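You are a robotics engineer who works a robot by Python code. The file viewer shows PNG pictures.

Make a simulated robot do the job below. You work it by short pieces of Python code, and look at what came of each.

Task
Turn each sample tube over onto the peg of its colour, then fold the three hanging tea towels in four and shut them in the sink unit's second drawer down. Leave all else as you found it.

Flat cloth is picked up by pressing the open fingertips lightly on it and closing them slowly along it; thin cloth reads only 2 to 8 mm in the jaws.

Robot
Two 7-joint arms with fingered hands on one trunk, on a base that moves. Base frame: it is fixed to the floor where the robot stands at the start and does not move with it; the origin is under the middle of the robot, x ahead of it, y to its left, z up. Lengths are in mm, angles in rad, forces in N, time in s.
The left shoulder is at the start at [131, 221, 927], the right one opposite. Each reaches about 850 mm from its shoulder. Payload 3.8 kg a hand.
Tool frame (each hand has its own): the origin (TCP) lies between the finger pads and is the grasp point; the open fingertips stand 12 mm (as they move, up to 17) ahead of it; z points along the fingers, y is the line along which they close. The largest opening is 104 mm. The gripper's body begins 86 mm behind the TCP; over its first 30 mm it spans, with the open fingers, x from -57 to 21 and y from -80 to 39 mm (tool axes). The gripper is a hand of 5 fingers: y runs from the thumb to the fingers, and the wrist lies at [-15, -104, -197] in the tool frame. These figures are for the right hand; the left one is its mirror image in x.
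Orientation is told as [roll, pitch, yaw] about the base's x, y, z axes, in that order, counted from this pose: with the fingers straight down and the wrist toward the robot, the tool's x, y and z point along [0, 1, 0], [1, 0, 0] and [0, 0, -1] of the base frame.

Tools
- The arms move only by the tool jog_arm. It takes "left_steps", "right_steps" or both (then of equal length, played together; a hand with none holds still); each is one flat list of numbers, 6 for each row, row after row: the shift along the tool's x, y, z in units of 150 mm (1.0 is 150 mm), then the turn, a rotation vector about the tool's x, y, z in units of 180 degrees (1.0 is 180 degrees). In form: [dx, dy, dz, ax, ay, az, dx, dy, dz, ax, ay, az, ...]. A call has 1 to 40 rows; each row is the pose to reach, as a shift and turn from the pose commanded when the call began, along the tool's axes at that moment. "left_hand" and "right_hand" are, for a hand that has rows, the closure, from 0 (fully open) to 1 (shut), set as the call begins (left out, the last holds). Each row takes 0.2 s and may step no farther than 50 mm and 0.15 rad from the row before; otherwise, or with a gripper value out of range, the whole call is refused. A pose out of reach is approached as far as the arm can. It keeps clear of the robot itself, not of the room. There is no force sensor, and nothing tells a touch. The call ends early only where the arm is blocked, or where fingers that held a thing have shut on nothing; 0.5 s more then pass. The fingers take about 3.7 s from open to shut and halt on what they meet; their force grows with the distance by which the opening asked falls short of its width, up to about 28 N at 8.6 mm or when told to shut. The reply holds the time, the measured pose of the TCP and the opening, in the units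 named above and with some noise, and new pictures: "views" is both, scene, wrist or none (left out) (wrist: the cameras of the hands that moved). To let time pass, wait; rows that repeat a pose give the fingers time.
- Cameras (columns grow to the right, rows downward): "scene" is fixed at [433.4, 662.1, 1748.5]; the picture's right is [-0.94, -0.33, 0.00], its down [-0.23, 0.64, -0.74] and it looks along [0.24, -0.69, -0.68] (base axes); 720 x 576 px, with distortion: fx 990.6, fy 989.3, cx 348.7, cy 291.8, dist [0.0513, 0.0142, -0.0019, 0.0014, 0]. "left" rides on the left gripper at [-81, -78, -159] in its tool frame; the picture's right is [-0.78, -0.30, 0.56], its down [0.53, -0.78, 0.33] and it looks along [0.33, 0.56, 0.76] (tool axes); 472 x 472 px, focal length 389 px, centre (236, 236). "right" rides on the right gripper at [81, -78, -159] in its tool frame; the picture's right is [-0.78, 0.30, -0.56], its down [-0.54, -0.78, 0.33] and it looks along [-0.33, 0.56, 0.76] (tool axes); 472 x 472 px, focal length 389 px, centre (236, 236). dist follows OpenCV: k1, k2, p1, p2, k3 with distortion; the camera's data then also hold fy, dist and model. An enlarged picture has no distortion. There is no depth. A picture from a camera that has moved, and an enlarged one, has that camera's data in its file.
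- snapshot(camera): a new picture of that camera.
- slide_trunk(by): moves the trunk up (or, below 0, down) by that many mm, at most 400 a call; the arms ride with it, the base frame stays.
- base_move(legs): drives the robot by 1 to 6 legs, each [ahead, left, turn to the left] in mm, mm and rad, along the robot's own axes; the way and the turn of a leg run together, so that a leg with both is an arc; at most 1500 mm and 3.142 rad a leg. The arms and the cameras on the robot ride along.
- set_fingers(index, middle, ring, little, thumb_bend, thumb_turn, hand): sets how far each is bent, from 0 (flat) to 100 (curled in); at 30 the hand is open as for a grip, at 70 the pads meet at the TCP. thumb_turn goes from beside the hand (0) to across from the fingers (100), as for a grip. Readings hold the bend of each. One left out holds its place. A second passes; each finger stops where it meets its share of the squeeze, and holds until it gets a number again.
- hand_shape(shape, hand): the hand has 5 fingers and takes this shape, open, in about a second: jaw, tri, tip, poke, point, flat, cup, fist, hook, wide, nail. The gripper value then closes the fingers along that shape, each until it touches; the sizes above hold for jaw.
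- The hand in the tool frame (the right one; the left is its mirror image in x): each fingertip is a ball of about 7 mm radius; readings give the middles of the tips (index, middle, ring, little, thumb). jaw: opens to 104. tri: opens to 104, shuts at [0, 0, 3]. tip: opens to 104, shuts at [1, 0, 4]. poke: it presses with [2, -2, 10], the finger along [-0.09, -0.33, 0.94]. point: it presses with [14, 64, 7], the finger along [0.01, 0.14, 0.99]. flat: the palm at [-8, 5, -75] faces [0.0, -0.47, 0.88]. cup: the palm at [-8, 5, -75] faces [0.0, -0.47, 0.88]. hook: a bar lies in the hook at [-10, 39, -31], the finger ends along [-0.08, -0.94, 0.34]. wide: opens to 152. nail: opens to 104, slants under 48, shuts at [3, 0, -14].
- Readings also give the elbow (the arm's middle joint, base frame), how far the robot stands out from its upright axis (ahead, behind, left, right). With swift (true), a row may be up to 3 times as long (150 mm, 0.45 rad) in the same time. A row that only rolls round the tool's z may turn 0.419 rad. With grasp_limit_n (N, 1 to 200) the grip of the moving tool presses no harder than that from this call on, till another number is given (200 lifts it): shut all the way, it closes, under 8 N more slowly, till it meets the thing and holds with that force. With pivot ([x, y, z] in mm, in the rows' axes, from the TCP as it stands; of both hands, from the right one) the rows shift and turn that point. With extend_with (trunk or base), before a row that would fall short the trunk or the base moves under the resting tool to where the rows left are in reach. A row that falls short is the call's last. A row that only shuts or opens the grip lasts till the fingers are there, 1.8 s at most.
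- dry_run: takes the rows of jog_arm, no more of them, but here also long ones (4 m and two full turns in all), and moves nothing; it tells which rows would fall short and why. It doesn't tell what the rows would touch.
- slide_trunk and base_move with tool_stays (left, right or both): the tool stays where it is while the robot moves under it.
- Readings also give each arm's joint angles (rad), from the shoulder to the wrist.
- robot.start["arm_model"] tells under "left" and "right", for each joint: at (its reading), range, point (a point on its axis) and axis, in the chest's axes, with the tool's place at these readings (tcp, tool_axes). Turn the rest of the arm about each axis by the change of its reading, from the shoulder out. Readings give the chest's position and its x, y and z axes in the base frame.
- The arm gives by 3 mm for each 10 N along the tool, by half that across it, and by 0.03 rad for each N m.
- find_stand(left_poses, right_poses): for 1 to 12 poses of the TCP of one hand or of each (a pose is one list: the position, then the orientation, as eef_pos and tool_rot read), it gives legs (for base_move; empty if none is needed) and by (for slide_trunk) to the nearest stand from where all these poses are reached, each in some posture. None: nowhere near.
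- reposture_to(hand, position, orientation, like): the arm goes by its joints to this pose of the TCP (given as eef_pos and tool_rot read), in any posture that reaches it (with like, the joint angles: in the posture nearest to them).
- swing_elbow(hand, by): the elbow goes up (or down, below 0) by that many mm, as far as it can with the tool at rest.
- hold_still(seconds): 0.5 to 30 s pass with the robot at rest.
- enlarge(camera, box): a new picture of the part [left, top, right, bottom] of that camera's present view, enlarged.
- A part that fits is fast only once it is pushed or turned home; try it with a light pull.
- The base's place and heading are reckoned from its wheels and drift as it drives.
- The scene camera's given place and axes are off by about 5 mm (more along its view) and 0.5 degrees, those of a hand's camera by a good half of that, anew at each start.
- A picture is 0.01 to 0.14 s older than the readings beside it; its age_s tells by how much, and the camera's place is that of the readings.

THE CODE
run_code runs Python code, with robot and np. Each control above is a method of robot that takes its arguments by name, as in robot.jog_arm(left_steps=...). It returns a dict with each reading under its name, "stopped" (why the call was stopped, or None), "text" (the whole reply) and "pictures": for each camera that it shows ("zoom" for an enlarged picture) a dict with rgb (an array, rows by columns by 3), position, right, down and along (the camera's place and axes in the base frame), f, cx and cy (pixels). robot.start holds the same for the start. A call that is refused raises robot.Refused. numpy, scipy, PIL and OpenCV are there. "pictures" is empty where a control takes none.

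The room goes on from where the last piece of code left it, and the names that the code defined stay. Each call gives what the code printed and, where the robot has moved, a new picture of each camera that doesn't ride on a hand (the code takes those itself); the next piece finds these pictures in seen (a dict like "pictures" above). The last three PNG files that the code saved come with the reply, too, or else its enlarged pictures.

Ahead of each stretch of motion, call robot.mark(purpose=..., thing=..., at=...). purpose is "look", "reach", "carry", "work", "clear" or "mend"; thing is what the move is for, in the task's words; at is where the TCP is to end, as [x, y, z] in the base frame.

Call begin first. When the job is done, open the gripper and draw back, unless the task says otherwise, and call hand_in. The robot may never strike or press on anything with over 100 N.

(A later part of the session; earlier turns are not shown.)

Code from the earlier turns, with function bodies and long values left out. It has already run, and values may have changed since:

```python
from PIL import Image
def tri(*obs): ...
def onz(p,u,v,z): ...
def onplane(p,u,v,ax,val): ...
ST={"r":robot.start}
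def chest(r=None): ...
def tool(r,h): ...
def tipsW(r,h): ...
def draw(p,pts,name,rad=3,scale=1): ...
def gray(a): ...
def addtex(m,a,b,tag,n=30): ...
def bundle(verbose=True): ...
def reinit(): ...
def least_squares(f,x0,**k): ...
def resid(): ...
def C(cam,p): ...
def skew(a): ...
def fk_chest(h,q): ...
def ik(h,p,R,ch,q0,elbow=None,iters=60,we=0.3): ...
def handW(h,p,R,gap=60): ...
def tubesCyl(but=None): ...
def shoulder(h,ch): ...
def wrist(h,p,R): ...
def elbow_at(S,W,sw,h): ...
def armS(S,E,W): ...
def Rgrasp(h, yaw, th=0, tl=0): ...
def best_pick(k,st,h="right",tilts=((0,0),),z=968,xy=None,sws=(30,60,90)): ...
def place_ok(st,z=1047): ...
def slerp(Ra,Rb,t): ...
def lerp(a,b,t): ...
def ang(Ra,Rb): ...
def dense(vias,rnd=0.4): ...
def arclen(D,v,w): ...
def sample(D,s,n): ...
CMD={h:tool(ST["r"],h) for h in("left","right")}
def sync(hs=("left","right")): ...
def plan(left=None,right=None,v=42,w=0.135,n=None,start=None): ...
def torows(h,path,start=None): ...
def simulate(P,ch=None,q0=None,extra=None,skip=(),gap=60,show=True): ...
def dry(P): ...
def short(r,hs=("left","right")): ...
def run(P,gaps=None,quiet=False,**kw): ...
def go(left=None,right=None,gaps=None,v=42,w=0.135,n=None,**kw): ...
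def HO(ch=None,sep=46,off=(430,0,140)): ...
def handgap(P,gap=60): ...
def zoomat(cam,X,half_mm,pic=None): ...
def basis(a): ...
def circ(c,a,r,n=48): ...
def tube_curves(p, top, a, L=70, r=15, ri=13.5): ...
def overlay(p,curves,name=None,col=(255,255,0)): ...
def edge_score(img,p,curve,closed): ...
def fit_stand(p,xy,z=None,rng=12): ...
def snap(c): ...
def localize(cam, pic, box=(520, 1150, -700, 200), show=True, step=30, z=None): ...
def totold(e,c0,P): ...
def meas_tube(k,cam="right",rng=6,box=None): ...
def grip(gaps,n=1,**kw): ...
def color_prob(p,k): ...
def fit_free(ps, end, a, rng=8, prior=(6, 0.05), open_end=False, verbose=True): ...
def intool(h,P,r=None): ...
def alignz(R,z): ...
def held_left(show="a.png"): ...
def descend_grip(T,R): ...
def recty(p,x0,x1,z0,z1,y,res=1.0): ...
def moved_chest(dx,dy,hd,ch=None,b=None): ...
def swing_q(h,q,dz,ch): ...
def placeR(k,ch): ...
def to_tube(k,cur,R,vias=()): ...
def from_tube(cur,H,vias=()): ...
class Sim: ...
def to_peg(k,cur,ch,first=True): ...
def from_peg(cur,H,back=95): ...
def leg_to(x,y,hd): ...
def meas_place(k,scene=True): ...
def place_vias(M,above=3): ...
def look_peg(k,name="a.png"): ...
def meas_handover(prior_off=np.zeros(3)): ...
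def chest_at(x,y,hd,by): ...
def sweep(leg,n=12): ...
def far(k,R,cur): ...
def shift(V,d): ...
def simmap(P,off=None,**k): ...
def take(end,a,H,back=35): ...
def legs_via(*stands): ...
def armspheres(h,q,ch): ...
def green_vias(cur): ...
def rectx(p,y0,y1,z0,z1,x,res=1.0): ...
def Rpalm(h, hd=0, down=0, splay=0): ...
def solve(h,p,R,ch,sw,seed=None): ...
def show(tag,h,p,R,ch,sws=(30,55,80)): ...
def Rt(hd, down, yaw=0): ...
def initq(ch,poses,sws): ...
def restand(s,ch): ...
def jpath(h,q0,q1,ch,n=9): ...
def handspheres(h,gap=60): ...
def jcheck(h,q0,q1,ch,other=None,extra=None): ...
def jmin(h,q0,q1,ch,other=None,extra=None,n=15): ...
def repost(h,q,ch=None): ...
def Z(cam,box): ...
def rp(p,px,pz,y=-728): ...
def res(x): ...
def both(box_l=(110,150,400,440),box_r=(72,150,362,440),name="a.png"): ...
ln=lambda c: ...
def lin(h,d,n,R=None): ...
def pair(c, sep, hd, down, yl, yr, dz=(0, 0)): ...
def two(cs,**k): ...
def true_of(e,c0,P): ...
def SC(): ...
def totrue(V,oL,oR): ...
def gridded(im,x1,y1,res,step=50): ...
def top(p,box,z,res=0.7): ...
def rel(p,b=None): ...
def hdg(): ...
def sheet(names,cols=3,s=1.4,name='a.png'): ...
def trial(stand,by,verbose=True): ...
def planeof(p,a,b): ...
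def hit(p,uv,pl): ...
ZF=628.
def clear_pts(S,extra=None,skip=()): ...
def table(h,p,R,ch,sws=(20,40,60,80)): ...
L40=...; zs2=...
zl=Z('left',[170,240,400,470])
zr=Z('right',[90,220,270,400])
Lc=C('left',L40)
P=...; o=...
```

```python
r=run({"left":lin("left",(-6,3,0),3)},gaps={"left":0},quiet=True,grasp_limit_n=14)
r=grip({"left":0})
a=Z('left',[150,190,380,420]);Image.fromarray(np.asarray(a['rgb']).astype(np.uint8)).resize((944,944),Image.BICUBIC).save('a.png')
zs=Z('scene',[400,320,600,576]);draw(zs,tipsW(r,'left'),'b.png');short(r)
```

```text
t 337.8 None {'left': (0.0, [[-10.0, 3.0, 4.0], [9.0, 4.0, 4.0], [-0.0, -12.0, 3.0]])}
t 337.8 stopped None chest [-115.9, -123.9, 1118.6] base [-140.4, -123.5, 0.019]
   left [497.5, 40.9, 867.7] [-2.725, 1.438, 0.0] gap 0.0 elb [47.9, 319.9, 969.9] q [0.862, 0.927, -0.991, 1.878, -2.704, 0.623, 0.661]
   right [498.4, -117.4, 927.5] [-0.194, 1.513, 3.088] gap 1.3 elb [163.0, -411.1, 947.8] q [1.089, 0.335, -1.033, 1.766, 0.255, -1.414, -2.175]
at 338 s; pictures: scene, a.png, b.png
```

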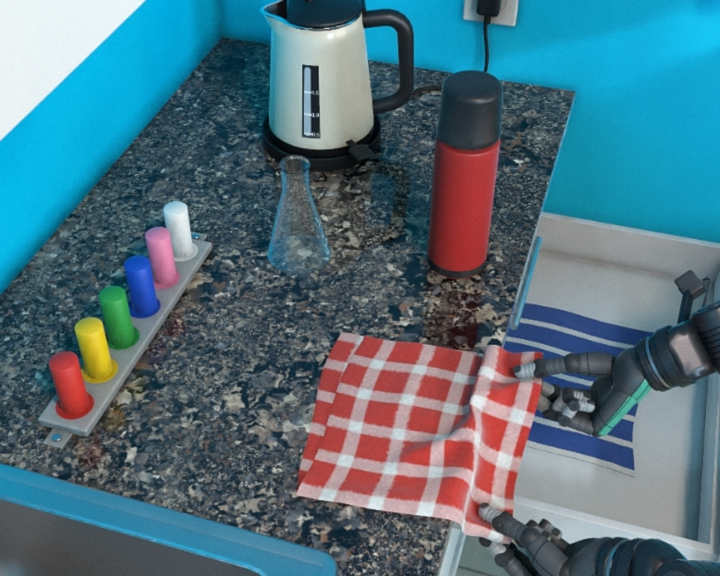

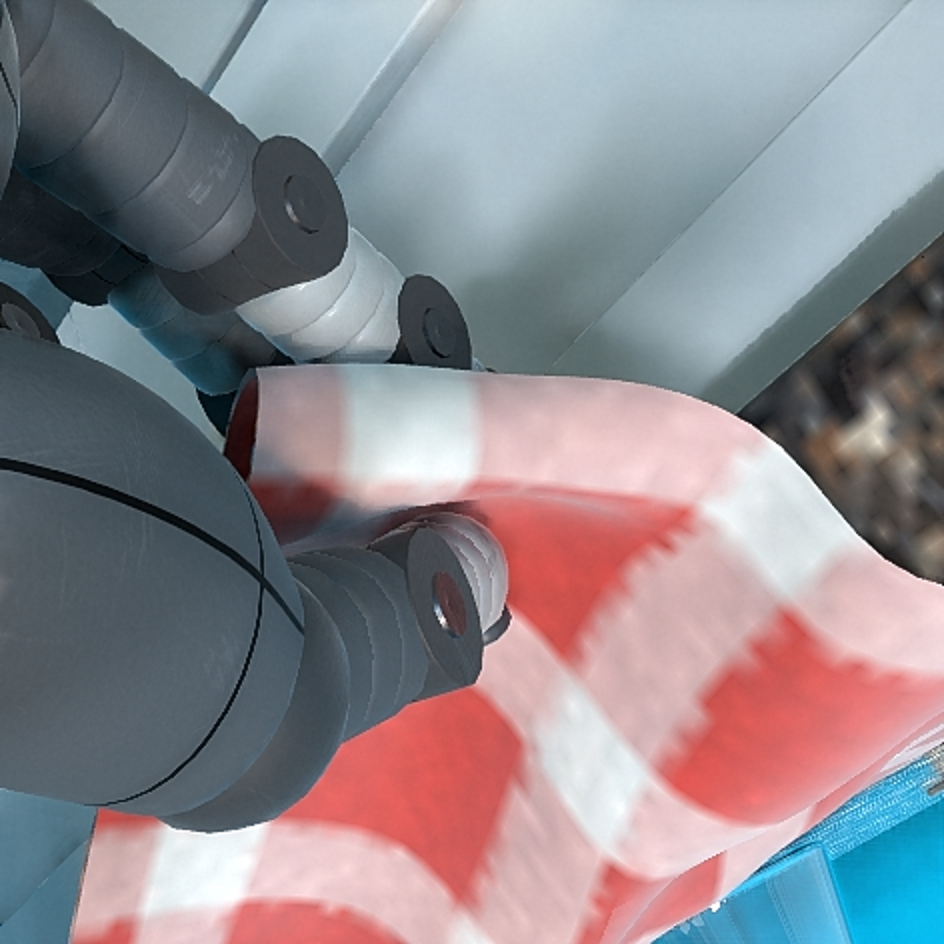

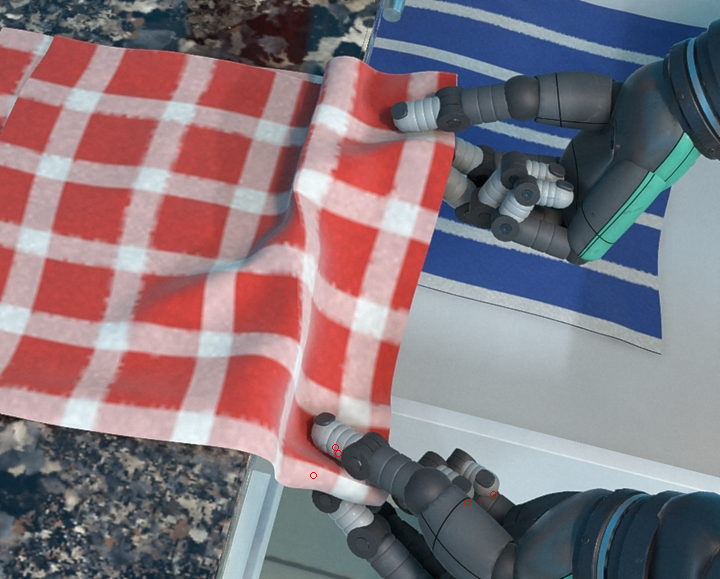

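```python
sync(["left","right"]) if False else None
def pr(x,y,z,pit,sep=168,yl=-16,yr=8,dzl=-11,dxl=0):
    return (np.array([x+dxl,y+sep,z+dzl],float),Rt(0,pit,yl)),(np.array([x,y,z],float),Rt(0,pit,yr))
def vv(L): return dict(left=[v[0] for v in L],right=[v[1] for v in L])
LIFT=[pr(497,-118,975,8,yl=-20),pr(450,-120,1085,20),pr(400,-150,1075,26)]
z0=ZF+7;A=390
def LAY(A,y,z0): return [pr(A-14,y,z0+235,42),pr(A-8,y,z0+205,44),pr(A+123,y,z0+88,46),pr(A+75,y,z0+62,52),pr(A+27,y,z0+18,55)]
for st,by in [((-140,-123,0.019),90),((-90,-190,0),150),((-100,-200,0),110),((-80,-230,0),150)]:
    print("==",st,by)
    s=Sim(chest());s.go("lift",gap=0,but="all",**vv(LIFT));restand(s,chest_at(*st,by))
    L=LAY(A,-343,z0)
    s.go("hover",gap=0,but="all",**vv(L[:1]));s.go("out",gap=0,but="all",**vv(L[1:3]));s.go("back",gap=0,but="all",**vv(L[3:]))
```

```text
== (-140, -123, 0.019) 90
lift: left 8 rows; hand (22, 'slab:15', 0) arm (202, 'slab:13', 0) err 0.0 jm 0.27 q [ 1.49  0.82 -0.87  2.03 -1.81  1.69  0.82] elbow [ 127.  301. 1074.]
right 8 rows; hand (31, 'slab:15', 0) arm (150, 'dfront:6', 0) err 0.0 jm 0.03 q [ 1.51  0.37 -0.88  1.89  1.03 -1.98 -2.05] elbow [ 207. -422. 1062.]
  stand: {'left': (array([424.,  18., 941.]), (271, 'slab:13'), (98, 'slab:28')), 'right': (array([ 425., -150.,  952.]), (149, 'dfront:6'), (103, 'slab:28'))}
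hover: left 7 rows; hand (102, 'slab:28', 0) arm (240, 'slab:13', 6) err 0.0 jm 0.28 q [ 1.5   0.29 -1.14  1.84 -1.97  1.71  1.18] elbow [222. 162. 949.]
right 7 rows; hand (105, 'slab:28', 0) arm (118, 'rwall6', 6) err 0.0 jm 0.03 q [ 1.08  1.   -0.56  2.17  1.31 -1.83 -2.33] elbow [ 102. -577.  937.]
out: left 7 rows; hand (15, 'dleft:13', 6) arm (43, 'slab:13', 6) err 0.0 jm 0.32 q [ 1.44  0.07 -1.23  1.04 -2.02  1.37  0.68] elbow [222.  99. 928.]
right 7 rows; hand (21, 'h1:26', 6) arm (48, 'slab:13', 6) err 0.0 jm 0.19 q [ 1.15  0.67 -0.81  1.45  1.03 -1.59 -2.69] elbow [ 159. -502.  897.]
back: left 4 rows; hand (-5, 'dleft:11', 3) arm (51, 'slab:13', 0) err 0.0 jm 0.49 q [ 1.26  0.18 -1.28  1.29 -2.01  1.4   0.83] elbow [196. 129. 882.]
right 4 rows; hand (9, 'dfloor:15', 3) arm (55, 'slab:13', 0) err 0.0 jm 0.33 q [ 0.93  0.79 -0.82  1.67  1.09 -1.59 -2.58] elbow [ 111. -531.  875.]
== (-90, -190, 0) 150
lift: left 8 rows; hand (22, 'slab:15', 0) arm (202, 'slab:13', 0) err 0.0 jm 0.27 q [ 1.49  0.82 -0.87  2.03 -1.81  1.69  0.82] elbow [ 127.  301. 1074.]
right 8 rows; hand (31, 'slab:15', 0) arm (150, 'dfront:6', 0) err 0.0 jm 0.03 q [ 1.51  0.37 -0.88  1.89  1.03 -1.98 -2.05] elbow [ 207. -422. 1062.]
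  stand: {'left': (array([ 455.,  -60., 1062.]), (310, 'slab:6'), (146, 'slab:15')), 'right': (array([ 451., -228., 1073.]), (158, 'towels:6'), (138, 'thermos28'))}
hover: left 8 rows; hand (115, 'slab:28', 3) arm (240, 'slab:13', 7) err 0.0 jm 0.32 q [ 1.23  0.59 -1.18  2.07 -2.04  1.58  1.14] elbow [204. 170. 990.]
right 8 rows; hand (121, 'slab:28', 4) arm (74, 'rwall6', 7) err 0.0 jm 0.03 q [ 0.96  0.88 -0.83  2.22  1.11 -1.73 -2.17] elbow [ 132. -621.  979.]
out: left 7 rows; hand (15, 'dleft:13', 6) arm (43, 'slab:13', 6) err 0.0 jm 0.45 q [ 1.18  0.31 -1.25  1.24 -2.05  1.26  0.66] elbow [221.  95. 963.]
right 7 rows; hand (21, 'h1:26', 6) arm (48, 'slab:13', 6) err 0.0 jm 0.3 q [ 1.02  0.55 -0.99  1.42  0.96 -1.44 -2.56] elbow [ 180. -542.  946.]
back: left 4 rows; hand (-5, 'dleft:11', 3) arm (51, 'slab:13', 0) err 0.0 jm 0.71 q [ 1.03  0.39 -1.31  1.4  -2.04  1.26  0.76] elbow [190. 116. 929.]
right 4 rows; hand (9, 'dfloor:15', 3) arm (55, 'slab:13', 0) err 0.0 jm 0.46 q [ 0.84  0.64 -1.02  1.58  0.98 -1.44 -2.47] elbow [ 139. -564.  921.]
== (-100, -200, 0) 110
lift: left 8 rows; hand (22, 'slab:15', 0) arm (202, 'slab:13', 0) err 0.0 jm 0.27 q [ 1.49  0.82 -0.87  2.03 -1.81  1.69  0.82] elbow [ 127.  301. 1074.]
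right 8 rows; hand (31, 'slab:15', 0) arm (150, 'dfront:6', 0) err 0.0 jm 0.03 q [ 1.51  0.37 -0.88  1.89  1.03 -1.98 -2.05] elbow [ 207. -422. 1062.]
  stand: {'left': (array([460., -70., 982.]), (274, 'slab:11'), (84, 'slab:15')), 'right': (array([ 457., -238.,  993.]), (175, 'towels:6'), (94, 'slab:15'))}
hover: left 6 rows; hand (85, 'slab:15', 0) arm (240, 'slab:13', 5) err 0.0 jm 0.31 q [ 1.34  0.6  -1.09  2.13 -1.94  1.68  1.17] elbow [218. 164. 957.]
right 6 rows; hand (95, 'slab:15', 0) arm (78, 'rwall6', 5) err 0.0 jm 0.03 q [ 1.1   0.8  -0.75  2.25  1.19 -1.87 -2.11] elbow [ 161. -617.  935.]
out: left 7 rows; hand (15, 'dleft:13', 6) arm (43, 'slab:13', 6) err 0.0 jm 0.35 q [ 1.28  0.39 -1.2   1.4  -2.03  1.37  0.71] elbow [230. 107. 926.]
right 7 rows; hand (21, 'h1:26', 6) arm (48, 'slab:13', 6) err 0.0 jm 0.16 q [ 1.11  0.56 -0.94  1.54  0.97 -1.56 -2.5 ] elbow [ 192. -557.  906.]
back: left 4 rows; hand (-5, 'dleft:11', 3) arm (51, 'slab:13', 0) err 0.0 jm 0.61 q [ 1.12  0.47 -1.26  1.57 -2.02  1.37  0.83] elbow [198. 129. 893.]
right 4 rows; hand (9, 'dfloor:15', 3) arm (55, 'slab:13', 0) err 0.0 jm 0.41 q [ 0.92  0.66 -0.97  1.72  1.   -1.55 -2.4 ] elbow [ 149. -581.  880.]
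== (-80, -230, 0) 150
lift: left 8 rows; hand (22, 'slab:15', 0) arm (202, 'slab:13', 0) err 0.0 jm 0.27 q [ 1.49  0.82 -0.87  2.03 -1.81  1.69  0.82] elbow [ 127.  301. 1074.]
right 8 rows; hand (31, 'slab:15', 0) arm (150, 'dfront:6', 0) err 0.0 jm 0.03 q [ 1.51  0.37 -0.88  1.89  1.03 -1.98 -2.05] elbow [ 207. -422. 1062.]
  stand: {'left': (array([ 465., -100., 1062.]), (301, 'slab:6'), (140, 'slab:15')), 'right': (array([ 461., -268., 1073.]), (120, 'towels:6'), (113, 'thermos28'))}
hover: left 7 rows; hand (110, 'slab:15', 2) arm (240, 'slab:13', 6) err 0.0 jm 0.32 q [ 1.18  0.73 -1.13  2.17 -2.01  1.56  1.1 ] elbow [190. 166. 993.]
right 7 rows; hand (116, 'slab:28', 3) arm (60, 'rwall6', 6) err 0.0 jm 0.03 q [ 1.01  0.76 -0.9   2.22  1.06 -1.78 -2.07] elbow [ 165. -635.  969.]
out: left 7 rows; hand (15, 'dleft:13', 6) arm (43, 'slab:13', 6) err 0.0 jm 0.38 q [ 1.14  0.44 -1.23  1.36 -2.04  1.27  0.64] elbow [217.  91. 960.]
right 7 rows; hand (21, 'h1:26', 6) arm (48, 'slab:13', 6) err 0.0 jm 0.26 q [ 1.03  0.49 -1.04  1.44  0.93 -1.45 -2.47] elbow [ 197. -566.  943.]
back: left 4 rows; hand (-5, 'dleft:11', 3) arm (51, 'slab:13', 0) err 0.0 jm 0.7 q [ 0.99  0.52 -1.28  1.51 -2.03  1.26  0.74] elbow [184. 111. 931.]
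right 4 rows; hand (9, 'dfloor:15', 3) arm (55, 'slab:13', 0) err 0.0 jm 0.52 q [ 0.86  0.57 -1.08  1.59  0.95 -1.45 -2.38] elbow [ 158. -587.  916.]
at 338 s; pictures: none, as the robot has not moved
```

```python
LIFT=[pr(499,-118,975,6,yl=-20,sep=166),pr(497,-120,1128,6,yl=-16),pr(425,-150,1125,10)]
P=plan(v=34,**vv(LIFT));simulate(P,gap=0);print(handgap(P,10));o=dry(P)
if "every row" in o["text"]:
    robot.mark(purpose="carry",thing="red tea towel",at=[417.,-363.,655.])
    r=run(P)
    L41=snap('left');R41=snap('right');print(r['left_fingertips'],r['right_fingertips'])
```

```text
left 11 rows; hand (21, 'slab:15', 1) arm (202, 'slab:13', 0) err 0.0 jm 0.24 q [ 1.49  0.84 -0.84  2.09 -2.01  1.57  0.78] elbow [ 123.  305. 1076.]
right 11 rows; hand (30, 'slab:15', 0) arm (149, 'dfront:6', 0) err 0.0 jm 0.03 q [ 1.42  0.29 -0.77  1.95  0.67 -1.98 -2.22] elbow [ 207. -401. 1039.]
(78, 9)
DRY: every row is in reach
t 343.2 stopped None chest [-115.8, -123.5, 1118.2] base [-140.3, -123.5, 0.019]
   left [426.4, 18.8, 1112.7] [0.298, 1.393, -3.121] gap 0.0 elb [123.1, 305.8, 1076.0] q [1.494, 0.84, -0.84, 2.084, -2.004, 1.569, 0.778]
   right [427.4, -149.8, 1122.8] [-0.12, 1.396, -3.122] gap 1.3 elb [207.1, -408.9, 1047.0] q [1.454, 0.321, -0.808, 1.946, 0.714, -1.946, -2.194]
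[[-7.7, 2.4, 3.5], [6.9, 1.6, 4.1], [24.9, -4.3, -65.4], [36.6, -6.1, -69.3], [0.5, -11.0, 3.6]] [[5.0, -2.1, -3.1], [-10.2, -1.6, -6.3], [-24.9, -4.9, -66.2], [-36.8, -5.5, -69.9], [-1.3, -15.2, 4.1]]
at 343 s; pictures: scene, left.png, right.png
```

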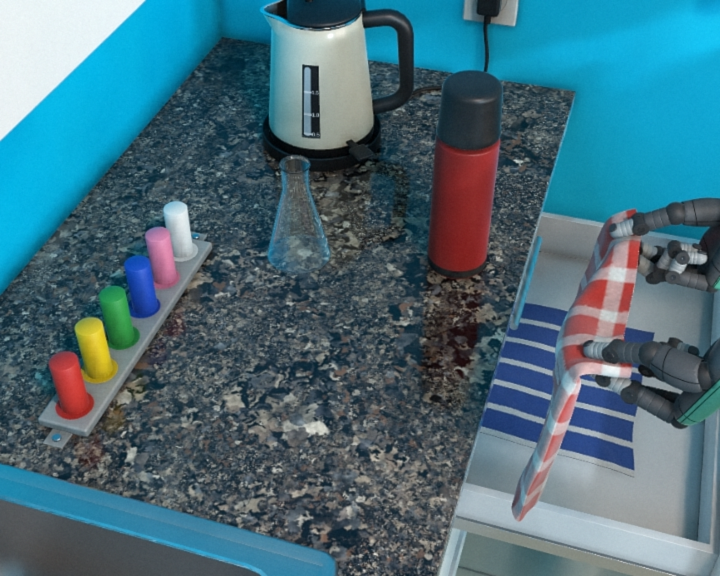

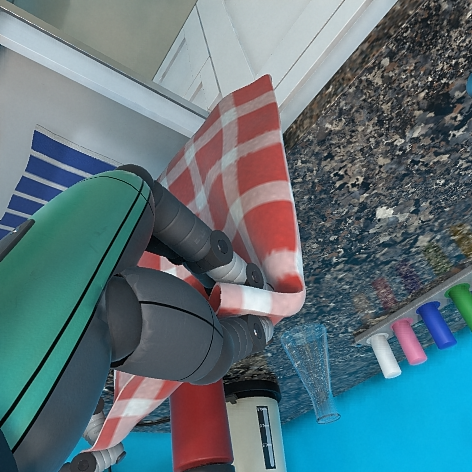

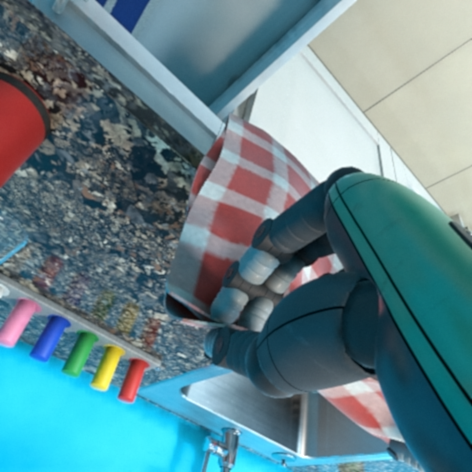

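```python
legs=legs_via((-98,-196,0.0));print(legs,sweep(legs[0],4))
r=robot.base_move(legs=legs);ST["r"]=r;short(r)
# keep the commanded (sag-free) relation
def resync(hs=("left","right")):
    for h in hs:
        p,R=tool(ST["r"],h);CMD[h]=(p,R)
```

```text
[[41.60997746734356, -72.8996689452106, -0.019]] [(-140, -124, 1, (187, 'slab:15')), (-126, -148, 1, (176, 'thermos28')), (-112, -172, 0, (148, 'thermos28')), (-98, -196, 0, (121, 'thermos28'))]
t 346.9 stopped None chest [-72.6, -198.0, 1118.2] base [-98.8, -202.5, 0.01]
   left [471.5, -65.1, 1112.6] [0.304, 1.393, -3.135] gap 0.0 elb [174.0, 226.0, 1075.9] q [1.494, 0.84, -0.84, 2.084, -2.004, 1.569, 0.778]
   right [469.8, -232.9, 1123.8] [-0.124, 1.394, 3.14] gap 1.3 elb [246.0, -489.2, 1047.0] q [1.456, 0.318, -0.806, 1.944, 0.716, -1.948, -2.192]
at 347 s; pictures: scene
```

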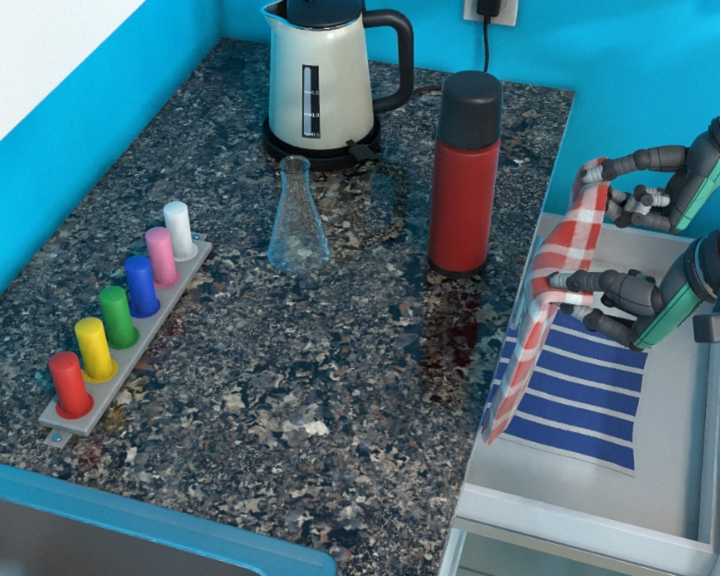

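```python
sync()
V=[pr(405,-360,1020,22),pr(378,-363,880,40)]
P=plan(v=32,**vv(V));simulate(P,gap=0);o=dry(P)
for l in P["left"]: print(l[0].round(),end=' ')
if "every row" in o["text"]:
    r=run(P)
    L42=snap('left');R42=snap('right')
```

```text
left 12 rows; hand (132, 'slab:28', 8) arm (248, 'slab:13', 11) err 0.0 jm 0.32 q [ 1.24  0.53 -1.17  2.03 -2.08  1.6   1.14] elbow [201. 149. 990.]
right 12 rows; hand (122, 'thermos15', 0) arm (82, 'rwall6', 10) err 0.0 jm 0.03 q [ 0.79  0.79 -0.6   2.22  1.   -1.84 -2.28] elbow [ 114. -613.  946.]
DRY: every row is in reach
[ 467.  -75. 1105.] [ 457.  -93. 1090.] [ 446. -114. 1073.] [ 435. -135. 1056.] [ 424. -155. 1038.] [ 414. -173. 1017.] [ 404. -186.  992.] [ 397. -192.  964.] [ 391. -194.  935.] [ 385. -194.  907.] [ 381. -195.  882.] [ 378. -195.  869.] t 352.3 stopped None chest [-72.6, -199.0, 1119.2] base [-98.9, -202.4, 0.008]
   left [378.2, -195.9, 868.6] [0.276, 0.871, 3.135] gap 0.0 elb [201.0, 148.0, 990.2] q [1.234, 0.529, -1.171, 2.028, -2.077, 1.597, 1.129]
   right [378.2, -363.8, 879.3] [-0.135, 0.873, -3.14] gap 1.3 elb [122.9, -647.0, 1011.2] q [1.077, 0.976, -0.932, 2.222, 1.162, -1.625, -2.159]
at 352 s; pictures: scene, left.png, right.png
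```

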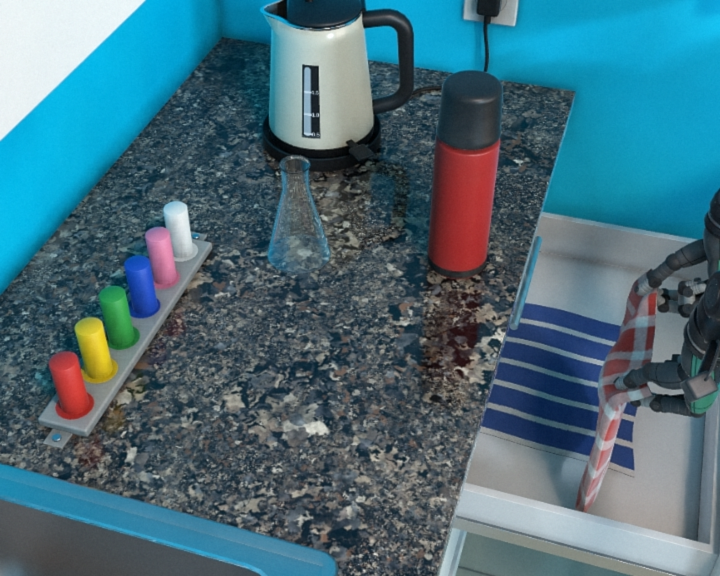

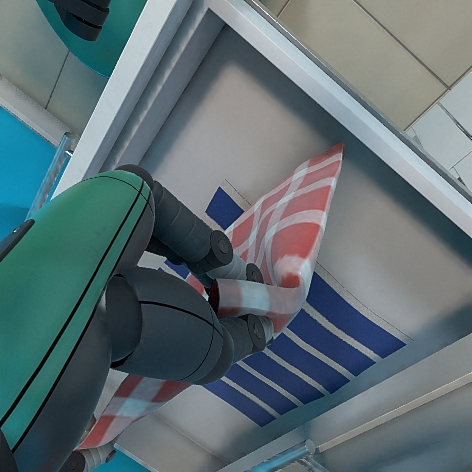

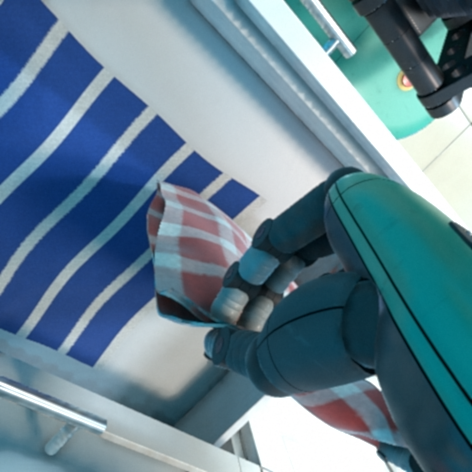

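```python
Lc=C('left',L42);Rc=C('right',R42);S42=SC()
zl=Z('left',[195,120,355,280]);zr=Z('right',[135,135,295,295]);sheet([zl,zr],2,2,'a.png')
zs=Z('scene',[560,350,720,530]);draw(zs,np.vstack([tipsW(r,'left'),tipsW(r,'right')]),'b.png')
print('LR',tri((Lc,224,178),(Rc,267,199)),'LL',tri((Lc,224,178),(C('left',L41),37,124)),'LS',tri((Lc,224,178),(S42,634,476)),'RS',tri((Rc,267,199),(S42,634,476)))
print(Lc['position'],Rc['position'])
print(tipsW(r,'left')[[0,1,4]],tipsW(r,'right')[[0,1,4]])
```

```text
LR (array([ 337.4 , -273.85,  626.  ]), [4.8, 4.8]) LL (array([ 333.01, -278.18,  616.62]), [0.3, 0.3]) LS (array([ 338.28, -278.39,  620.34]), [5.9, 5.9]) RS (array([ 343.28, -274.78,  627.29]), [1.1, 1.1])
[ 327.92  -75.83 1014.54] [ 313.92 -467.92 1032.81]
[[ 380.88 -189.46  863.24]
 [ 378.7  -203.66  866.05]
 [ 387.82 -197.43  874.87]] [[ 377.72 -369.17  882.45]
 [ 373.38 -354.55  885.42]
 [ 390.94 -361.94  888.45]]
at 353 s; pictures: a.png, b.png
```

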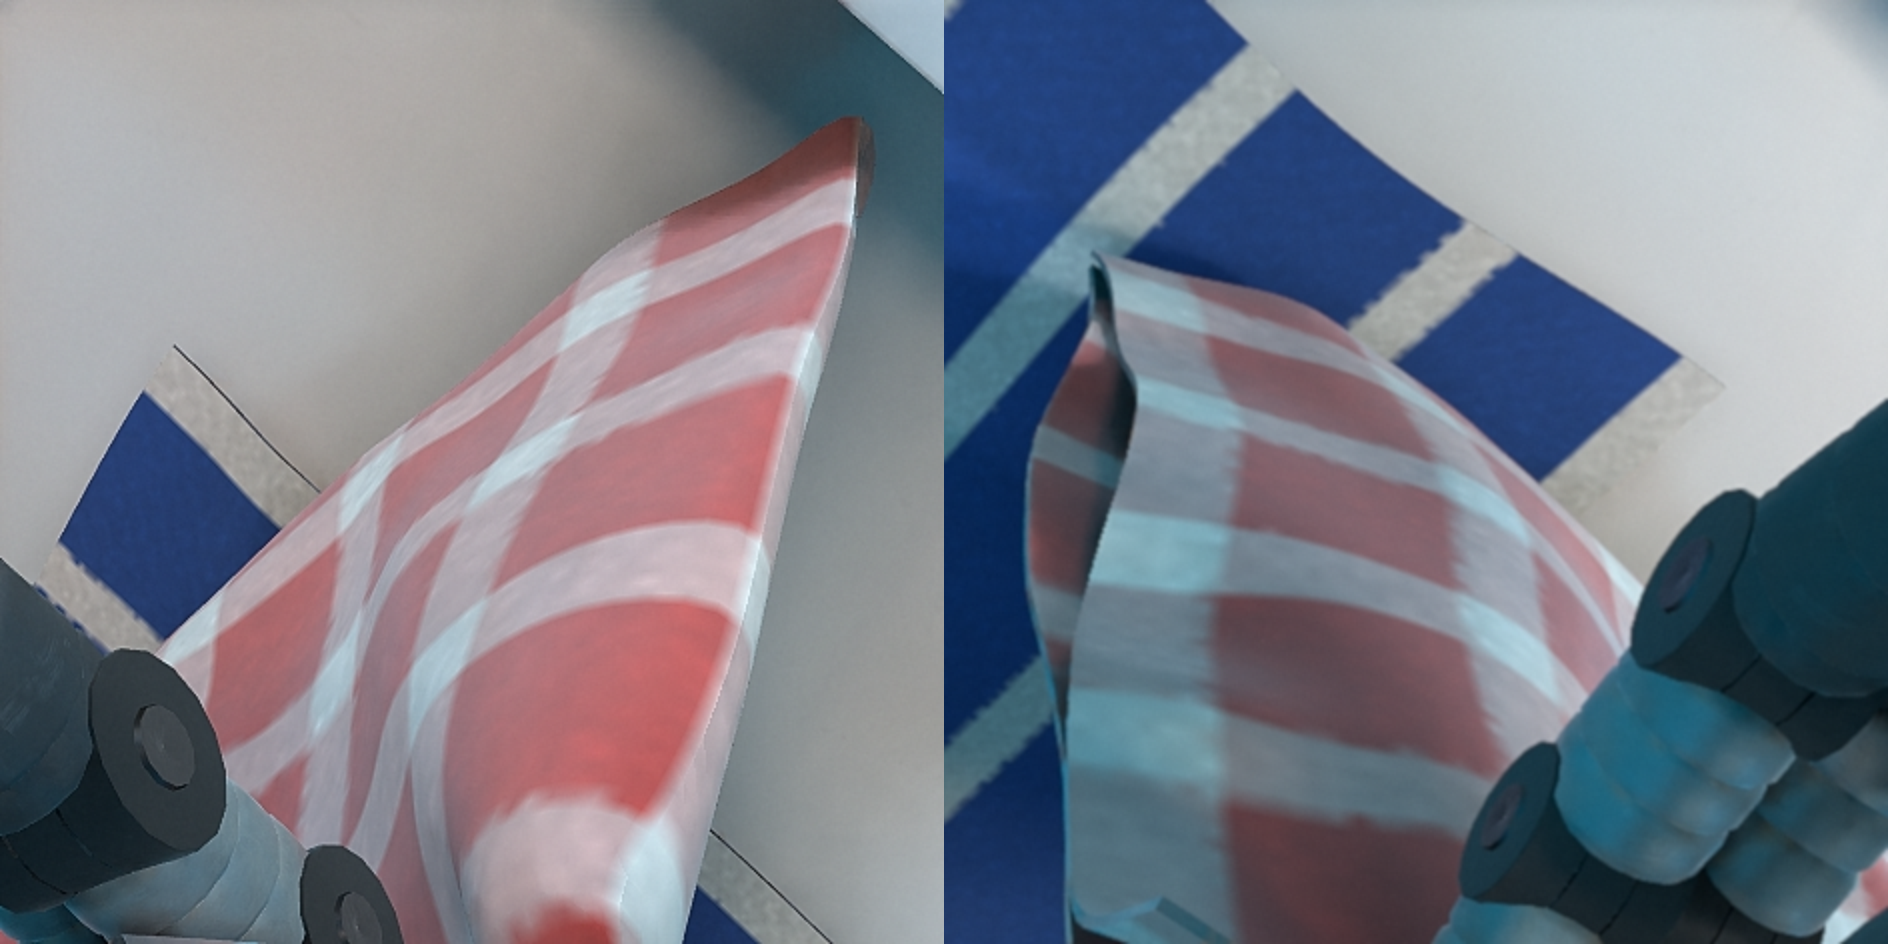

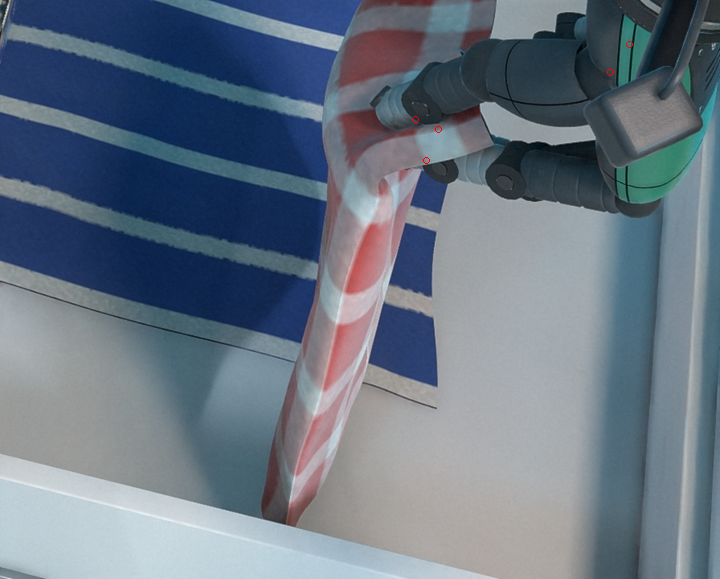

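```python
for z in (660,670,680): print(z,'hem',onz(zr,75.5,127,z),'fold',onz(zl,430,59,z-11))
print('fold L+S',tri((zl,430,59),(zs,285,535)))
print('cab/handle in right told',onplane(Rc,105,427,0,540),onz(Rc,105,427,815))
# walls seen by the left camera
for uv in [(226,22),(140,160),(470,245),(300,90)]: print(uv,onz(Lc,*uv,618).round(),onz(Lc,*uv,712).round())
for uv in [(190,0),(330,168)]: print(uv,onz(Rc,*uv,629).round())
```

```text
660 hem [ 395.8  -387.51  660.  ] fold [ 391.92 -155.27  649.  ]
670 hem [ 393.61 -389.66  670.  ] fold [ 390.17 -153.1   659.  ]
680 hem [ 391.42 -391.82  680.  ] fold [ 388.42 -150.93  669.  ]
fold L+S (array([ 392.78, -152.92,  668.03]), [4.4, 4.4])
cab/handle in right told [ 540.   -324.56  813.03] [ 537.98 -325.84  815.  ]
(226, 22) [ 242. -152.  618.] [ 262. -134.  712.]
(140, 160) [ 244. -330.  618.] [ 264. -270.  712.]
(470, 245) [ 572. -153.  618.] [ 514. -135.  712.]
(300, 90) [ 335. -153.  618.] [ 333. -135.  712.]
(190, 0) [ 260. -468.  629.]
(330, 168) [ 268. -247.  629.]
at 353 s; pictures: none, as the robot has not moved
```

```python
V=[pr(368,-367,842,42),pr(392,-367,808,43),pr(510,-367,718,46,dxl=4)]
V2=[pr(468,-367,698,52,dxl=6),pr(424,-367,668,55,dxl=9)]
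P1=plan(v=24,**vv(V));P2=plan(v=22,start={h:P1[h][-1] for h in P1},**vv(V2))
P={h:P1[h]+P2[h] for h in P1};simulate(P,gap=0);o=dry(P)
if "every row" in o["text"]:
    robot.mark(purpose="work",thing="red tea towel, second fold",at=[412.,-367.,645.])
    r=run(P)
    L43=snap('left');R43=snap('right')
```

```text
left 17 rows; hand (12, 'dfloor:15', 16) arm (42, 'slab:13', 10) err 0.0 jm 0.43 q [ 1.07  0.3  -1.28  1.28 -2.03  1.3   0.72] elbow [192.  83. 937.]
right 17 rows; hand (24, 'dfloor:15', 16) arm (45, 'rwall6', 1) err 0.0 jm 0.29 q [ 0.94  0.69 -1.12  1.55  1.09 -1.4  -2.48] elbow [ 145. -585.  946.]
DRY: every row is in reach
t 356.8 stopped None chest [-72.4, -199.0, 1119.1] base [-98.9, -202.4, 0.01]
   left [433.4, -199.7, 656.5] [0.276, 0.606, 3.14] gap 0.0 elb [193.1, 81.0, 937.1] q [1.07, 0.293, -1.281, 1.269, -2.025, 1.3, 0.716]
   right [423.9, -367.8, 667.6] [-0.143, 0.609, 3.138] gap 1.3 elb [144.0, -585.0, 945.1] q [0.932, 0.693, -1.101, 1.553, 1.084, -1.405, -2.484]
at 357 s; pictures: scene, left.png, right.png
```

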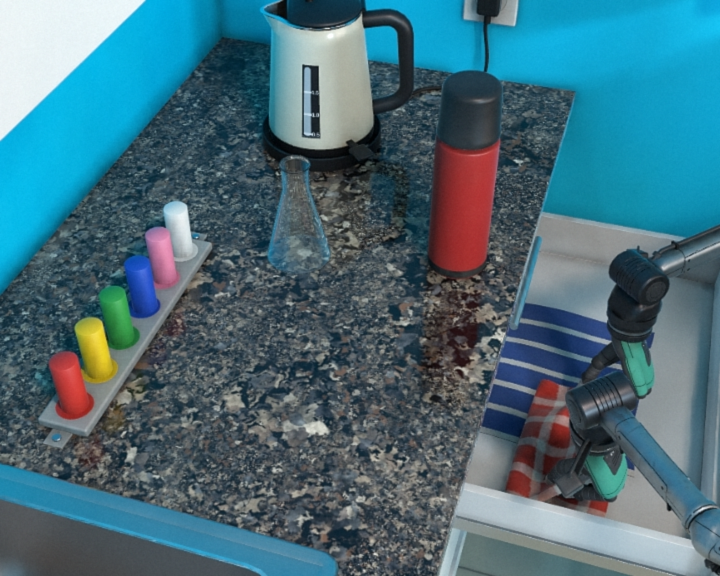

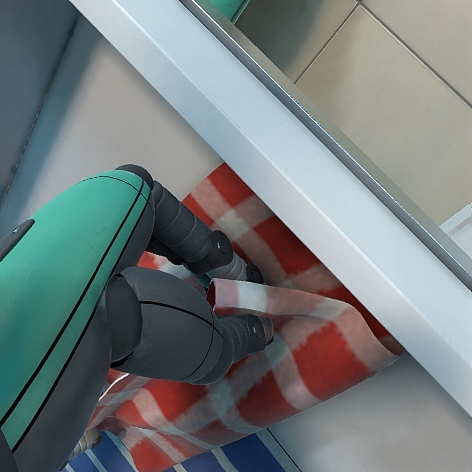

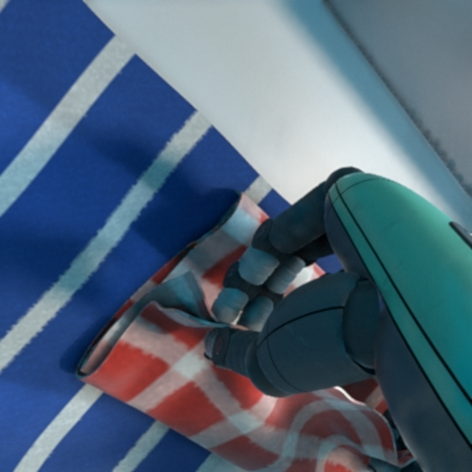

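```python
Lc=C('left',L43);Rc=C('right',R43);S43=SC()
def topim(p,box,z,res):
    t=top(p,box,z,res);return np.asarray(t)
bx=(300,560,-440,-120)
Image.fromarray(np.hstack([topim(Lc,bx,620,0.5),topim(Rc,bx,631,0.5),topim(S43,bx,624,0.5)])).save('a.png')
print(onz(Rc,243,194,632),onz(Rc,78,377,640),onz(Lc,222,163,621),onz(Lc,183,201,621),onz(Lc,405,352,628))
print(tipsW(r,'left')[[0,1,4]],tipsW(r,'right')[[0,1,4]])
zr=Z('right',[60,170,300,410]);zl=Z('left',[170,140,420,390]);sheet([zl,zr],2,2,'b.png')
```

```text
[ 369.4  -387.87  632.  ] [ 497.81 -399.8   640.  ] [ 367.  -174.6  621. ] [ 363.12 -211.05  621.  ] [ 502.48 -167.89  628.  ]
[[ 435.52 -193.43  651.  ]
 [ 433.25 -207.46  653.89]
 [ 444.33 -201.18  660.03]] [[ 424.26 -373.19  670.73]
 [ 420.85 -358.59  674.82]
 [ 438.59 -365.98  673.12]]
at 357 s; pictures: a.png, b.png
```

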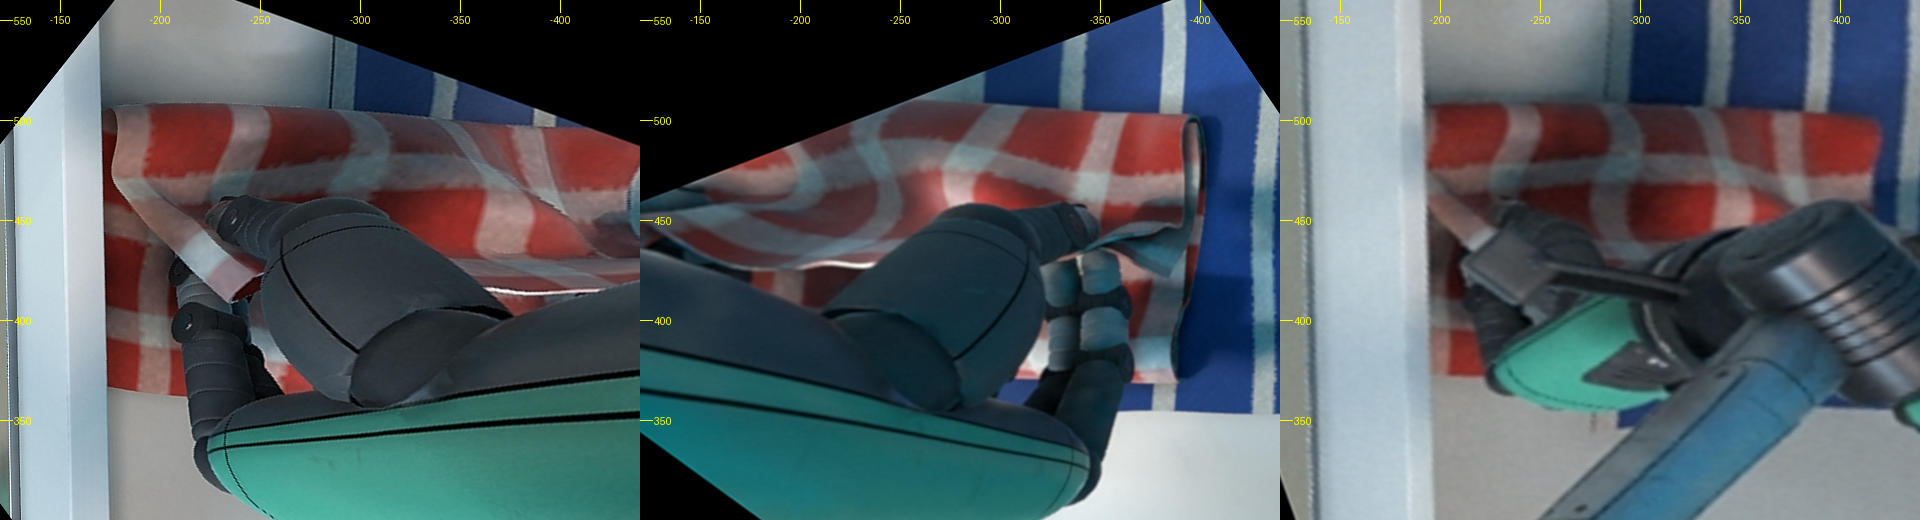

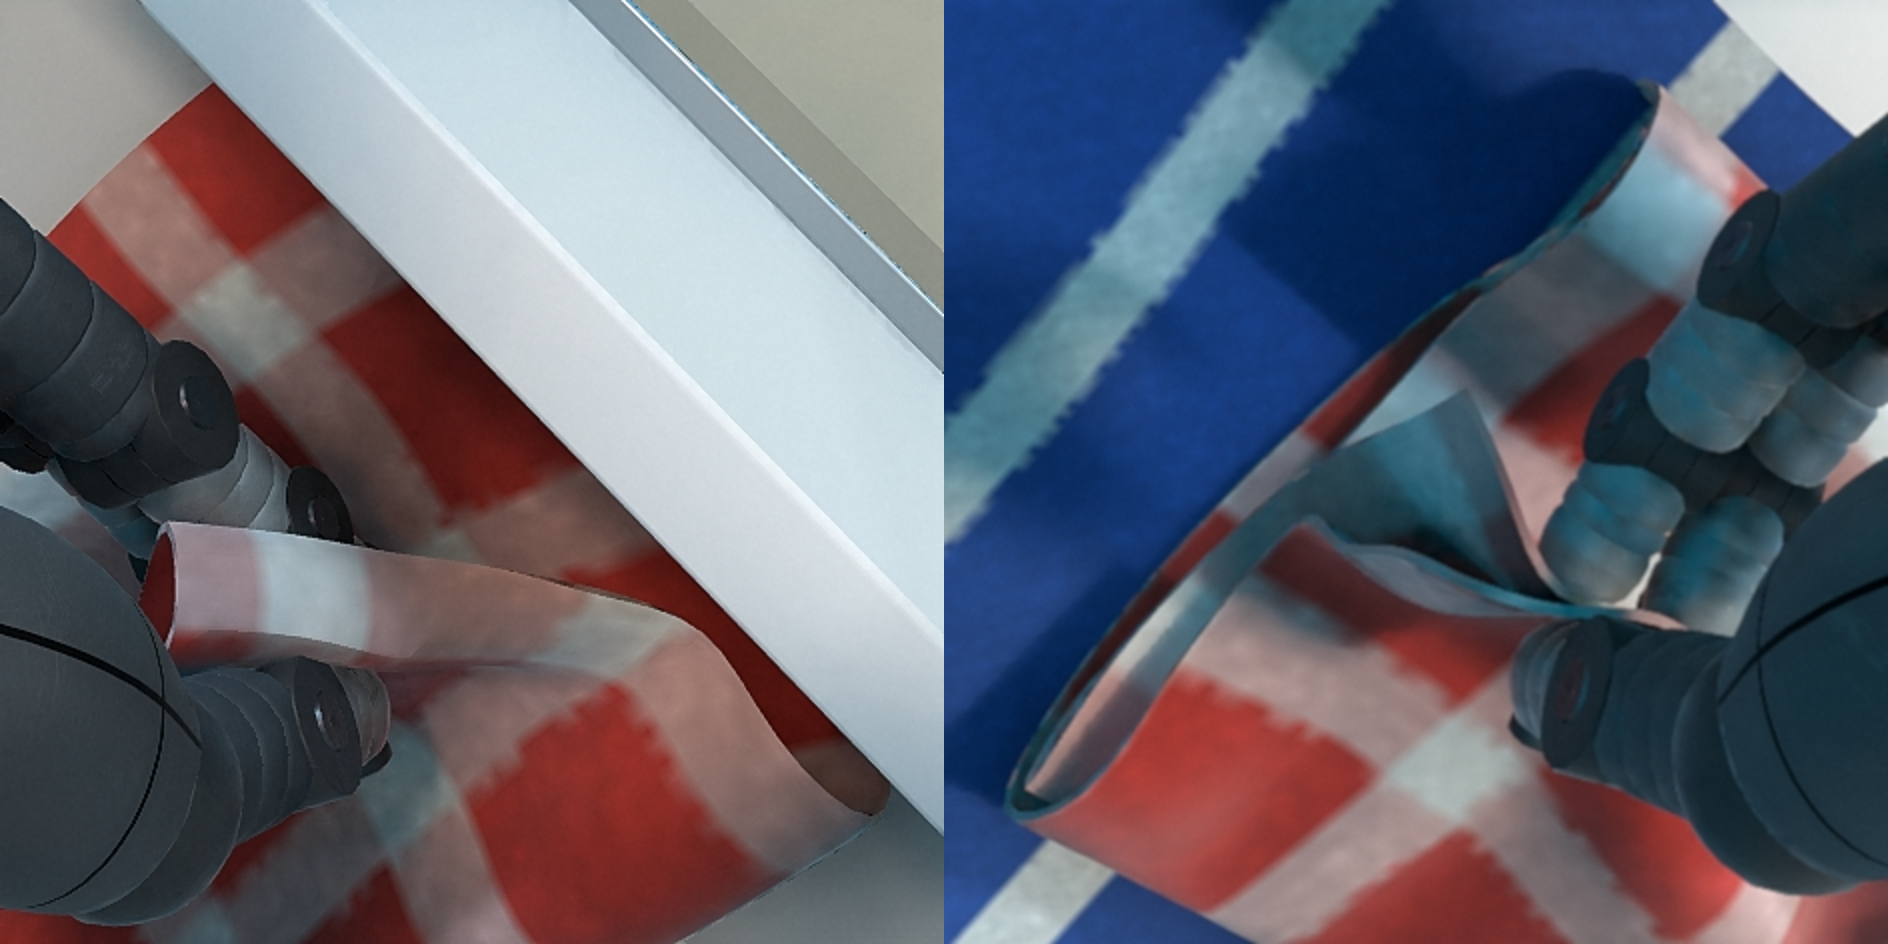

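```python
V=[((np.array([393.,-194,644]),Rt(0,55,-18)),(np.array([384.,-368,654]),Rt(0,55,6)))]
P=plan(v=14,**vv(V));simulate(P,gap=0);o=dry(P)
r=run(P)
L44=snap('left');R44=snap('right');Lc=C('left',L44);Rc=C('right',R44);S44=SC()
Image.fromarray(np.hstack([topim(Lc,bx,620,0.5),topim(Rc,bx,631,0.5),topim(S44,bx,624,0.5)])).save('a.png')
```

```text
left 5 rows; hand (-1, 'dfloor:15', 4) arm (93, 'slab:13', 0) err 0.0 jm 0.71 q [ 0.99  0.4  -1.3   1.45 -2.06  1.26  0.77] elbow [174. 111. 925.]
right 5 rows; hand (10, 'dfloor:15', 4) arm (96, 'rwall6', 4) err 0.0 jm 0.53 q [ 0.86  0.75 -1.13  1.69  1.02 -1.39 -2.37] elbow [ 125. -599.  940.]
DRY: every row is in reach
t 358.5 stopped None chest [-72.4, -199.0, 1119.1] base [-98.8, -202.4, 0.008]
   left [393.3, -194.5, 644.1] [0.307, 0.607, 3.138] gap 0.0 elb [174.9, 108.9, 926.3] q [0.998, 0.393, -1.302, 1.443, -2.054, 1.264, 0.77]
   right [384.1, -368.1, 653.7] [-0.11, 0.611, 3.136] gap 1.3 elb [123.7, -599.1, 940.1] q [0.86, 0.754, -1.127, 1.689, 1.021, -1.388, -2.372]
at 359 s; pictures: scene, left.png, right.png, a.png
```

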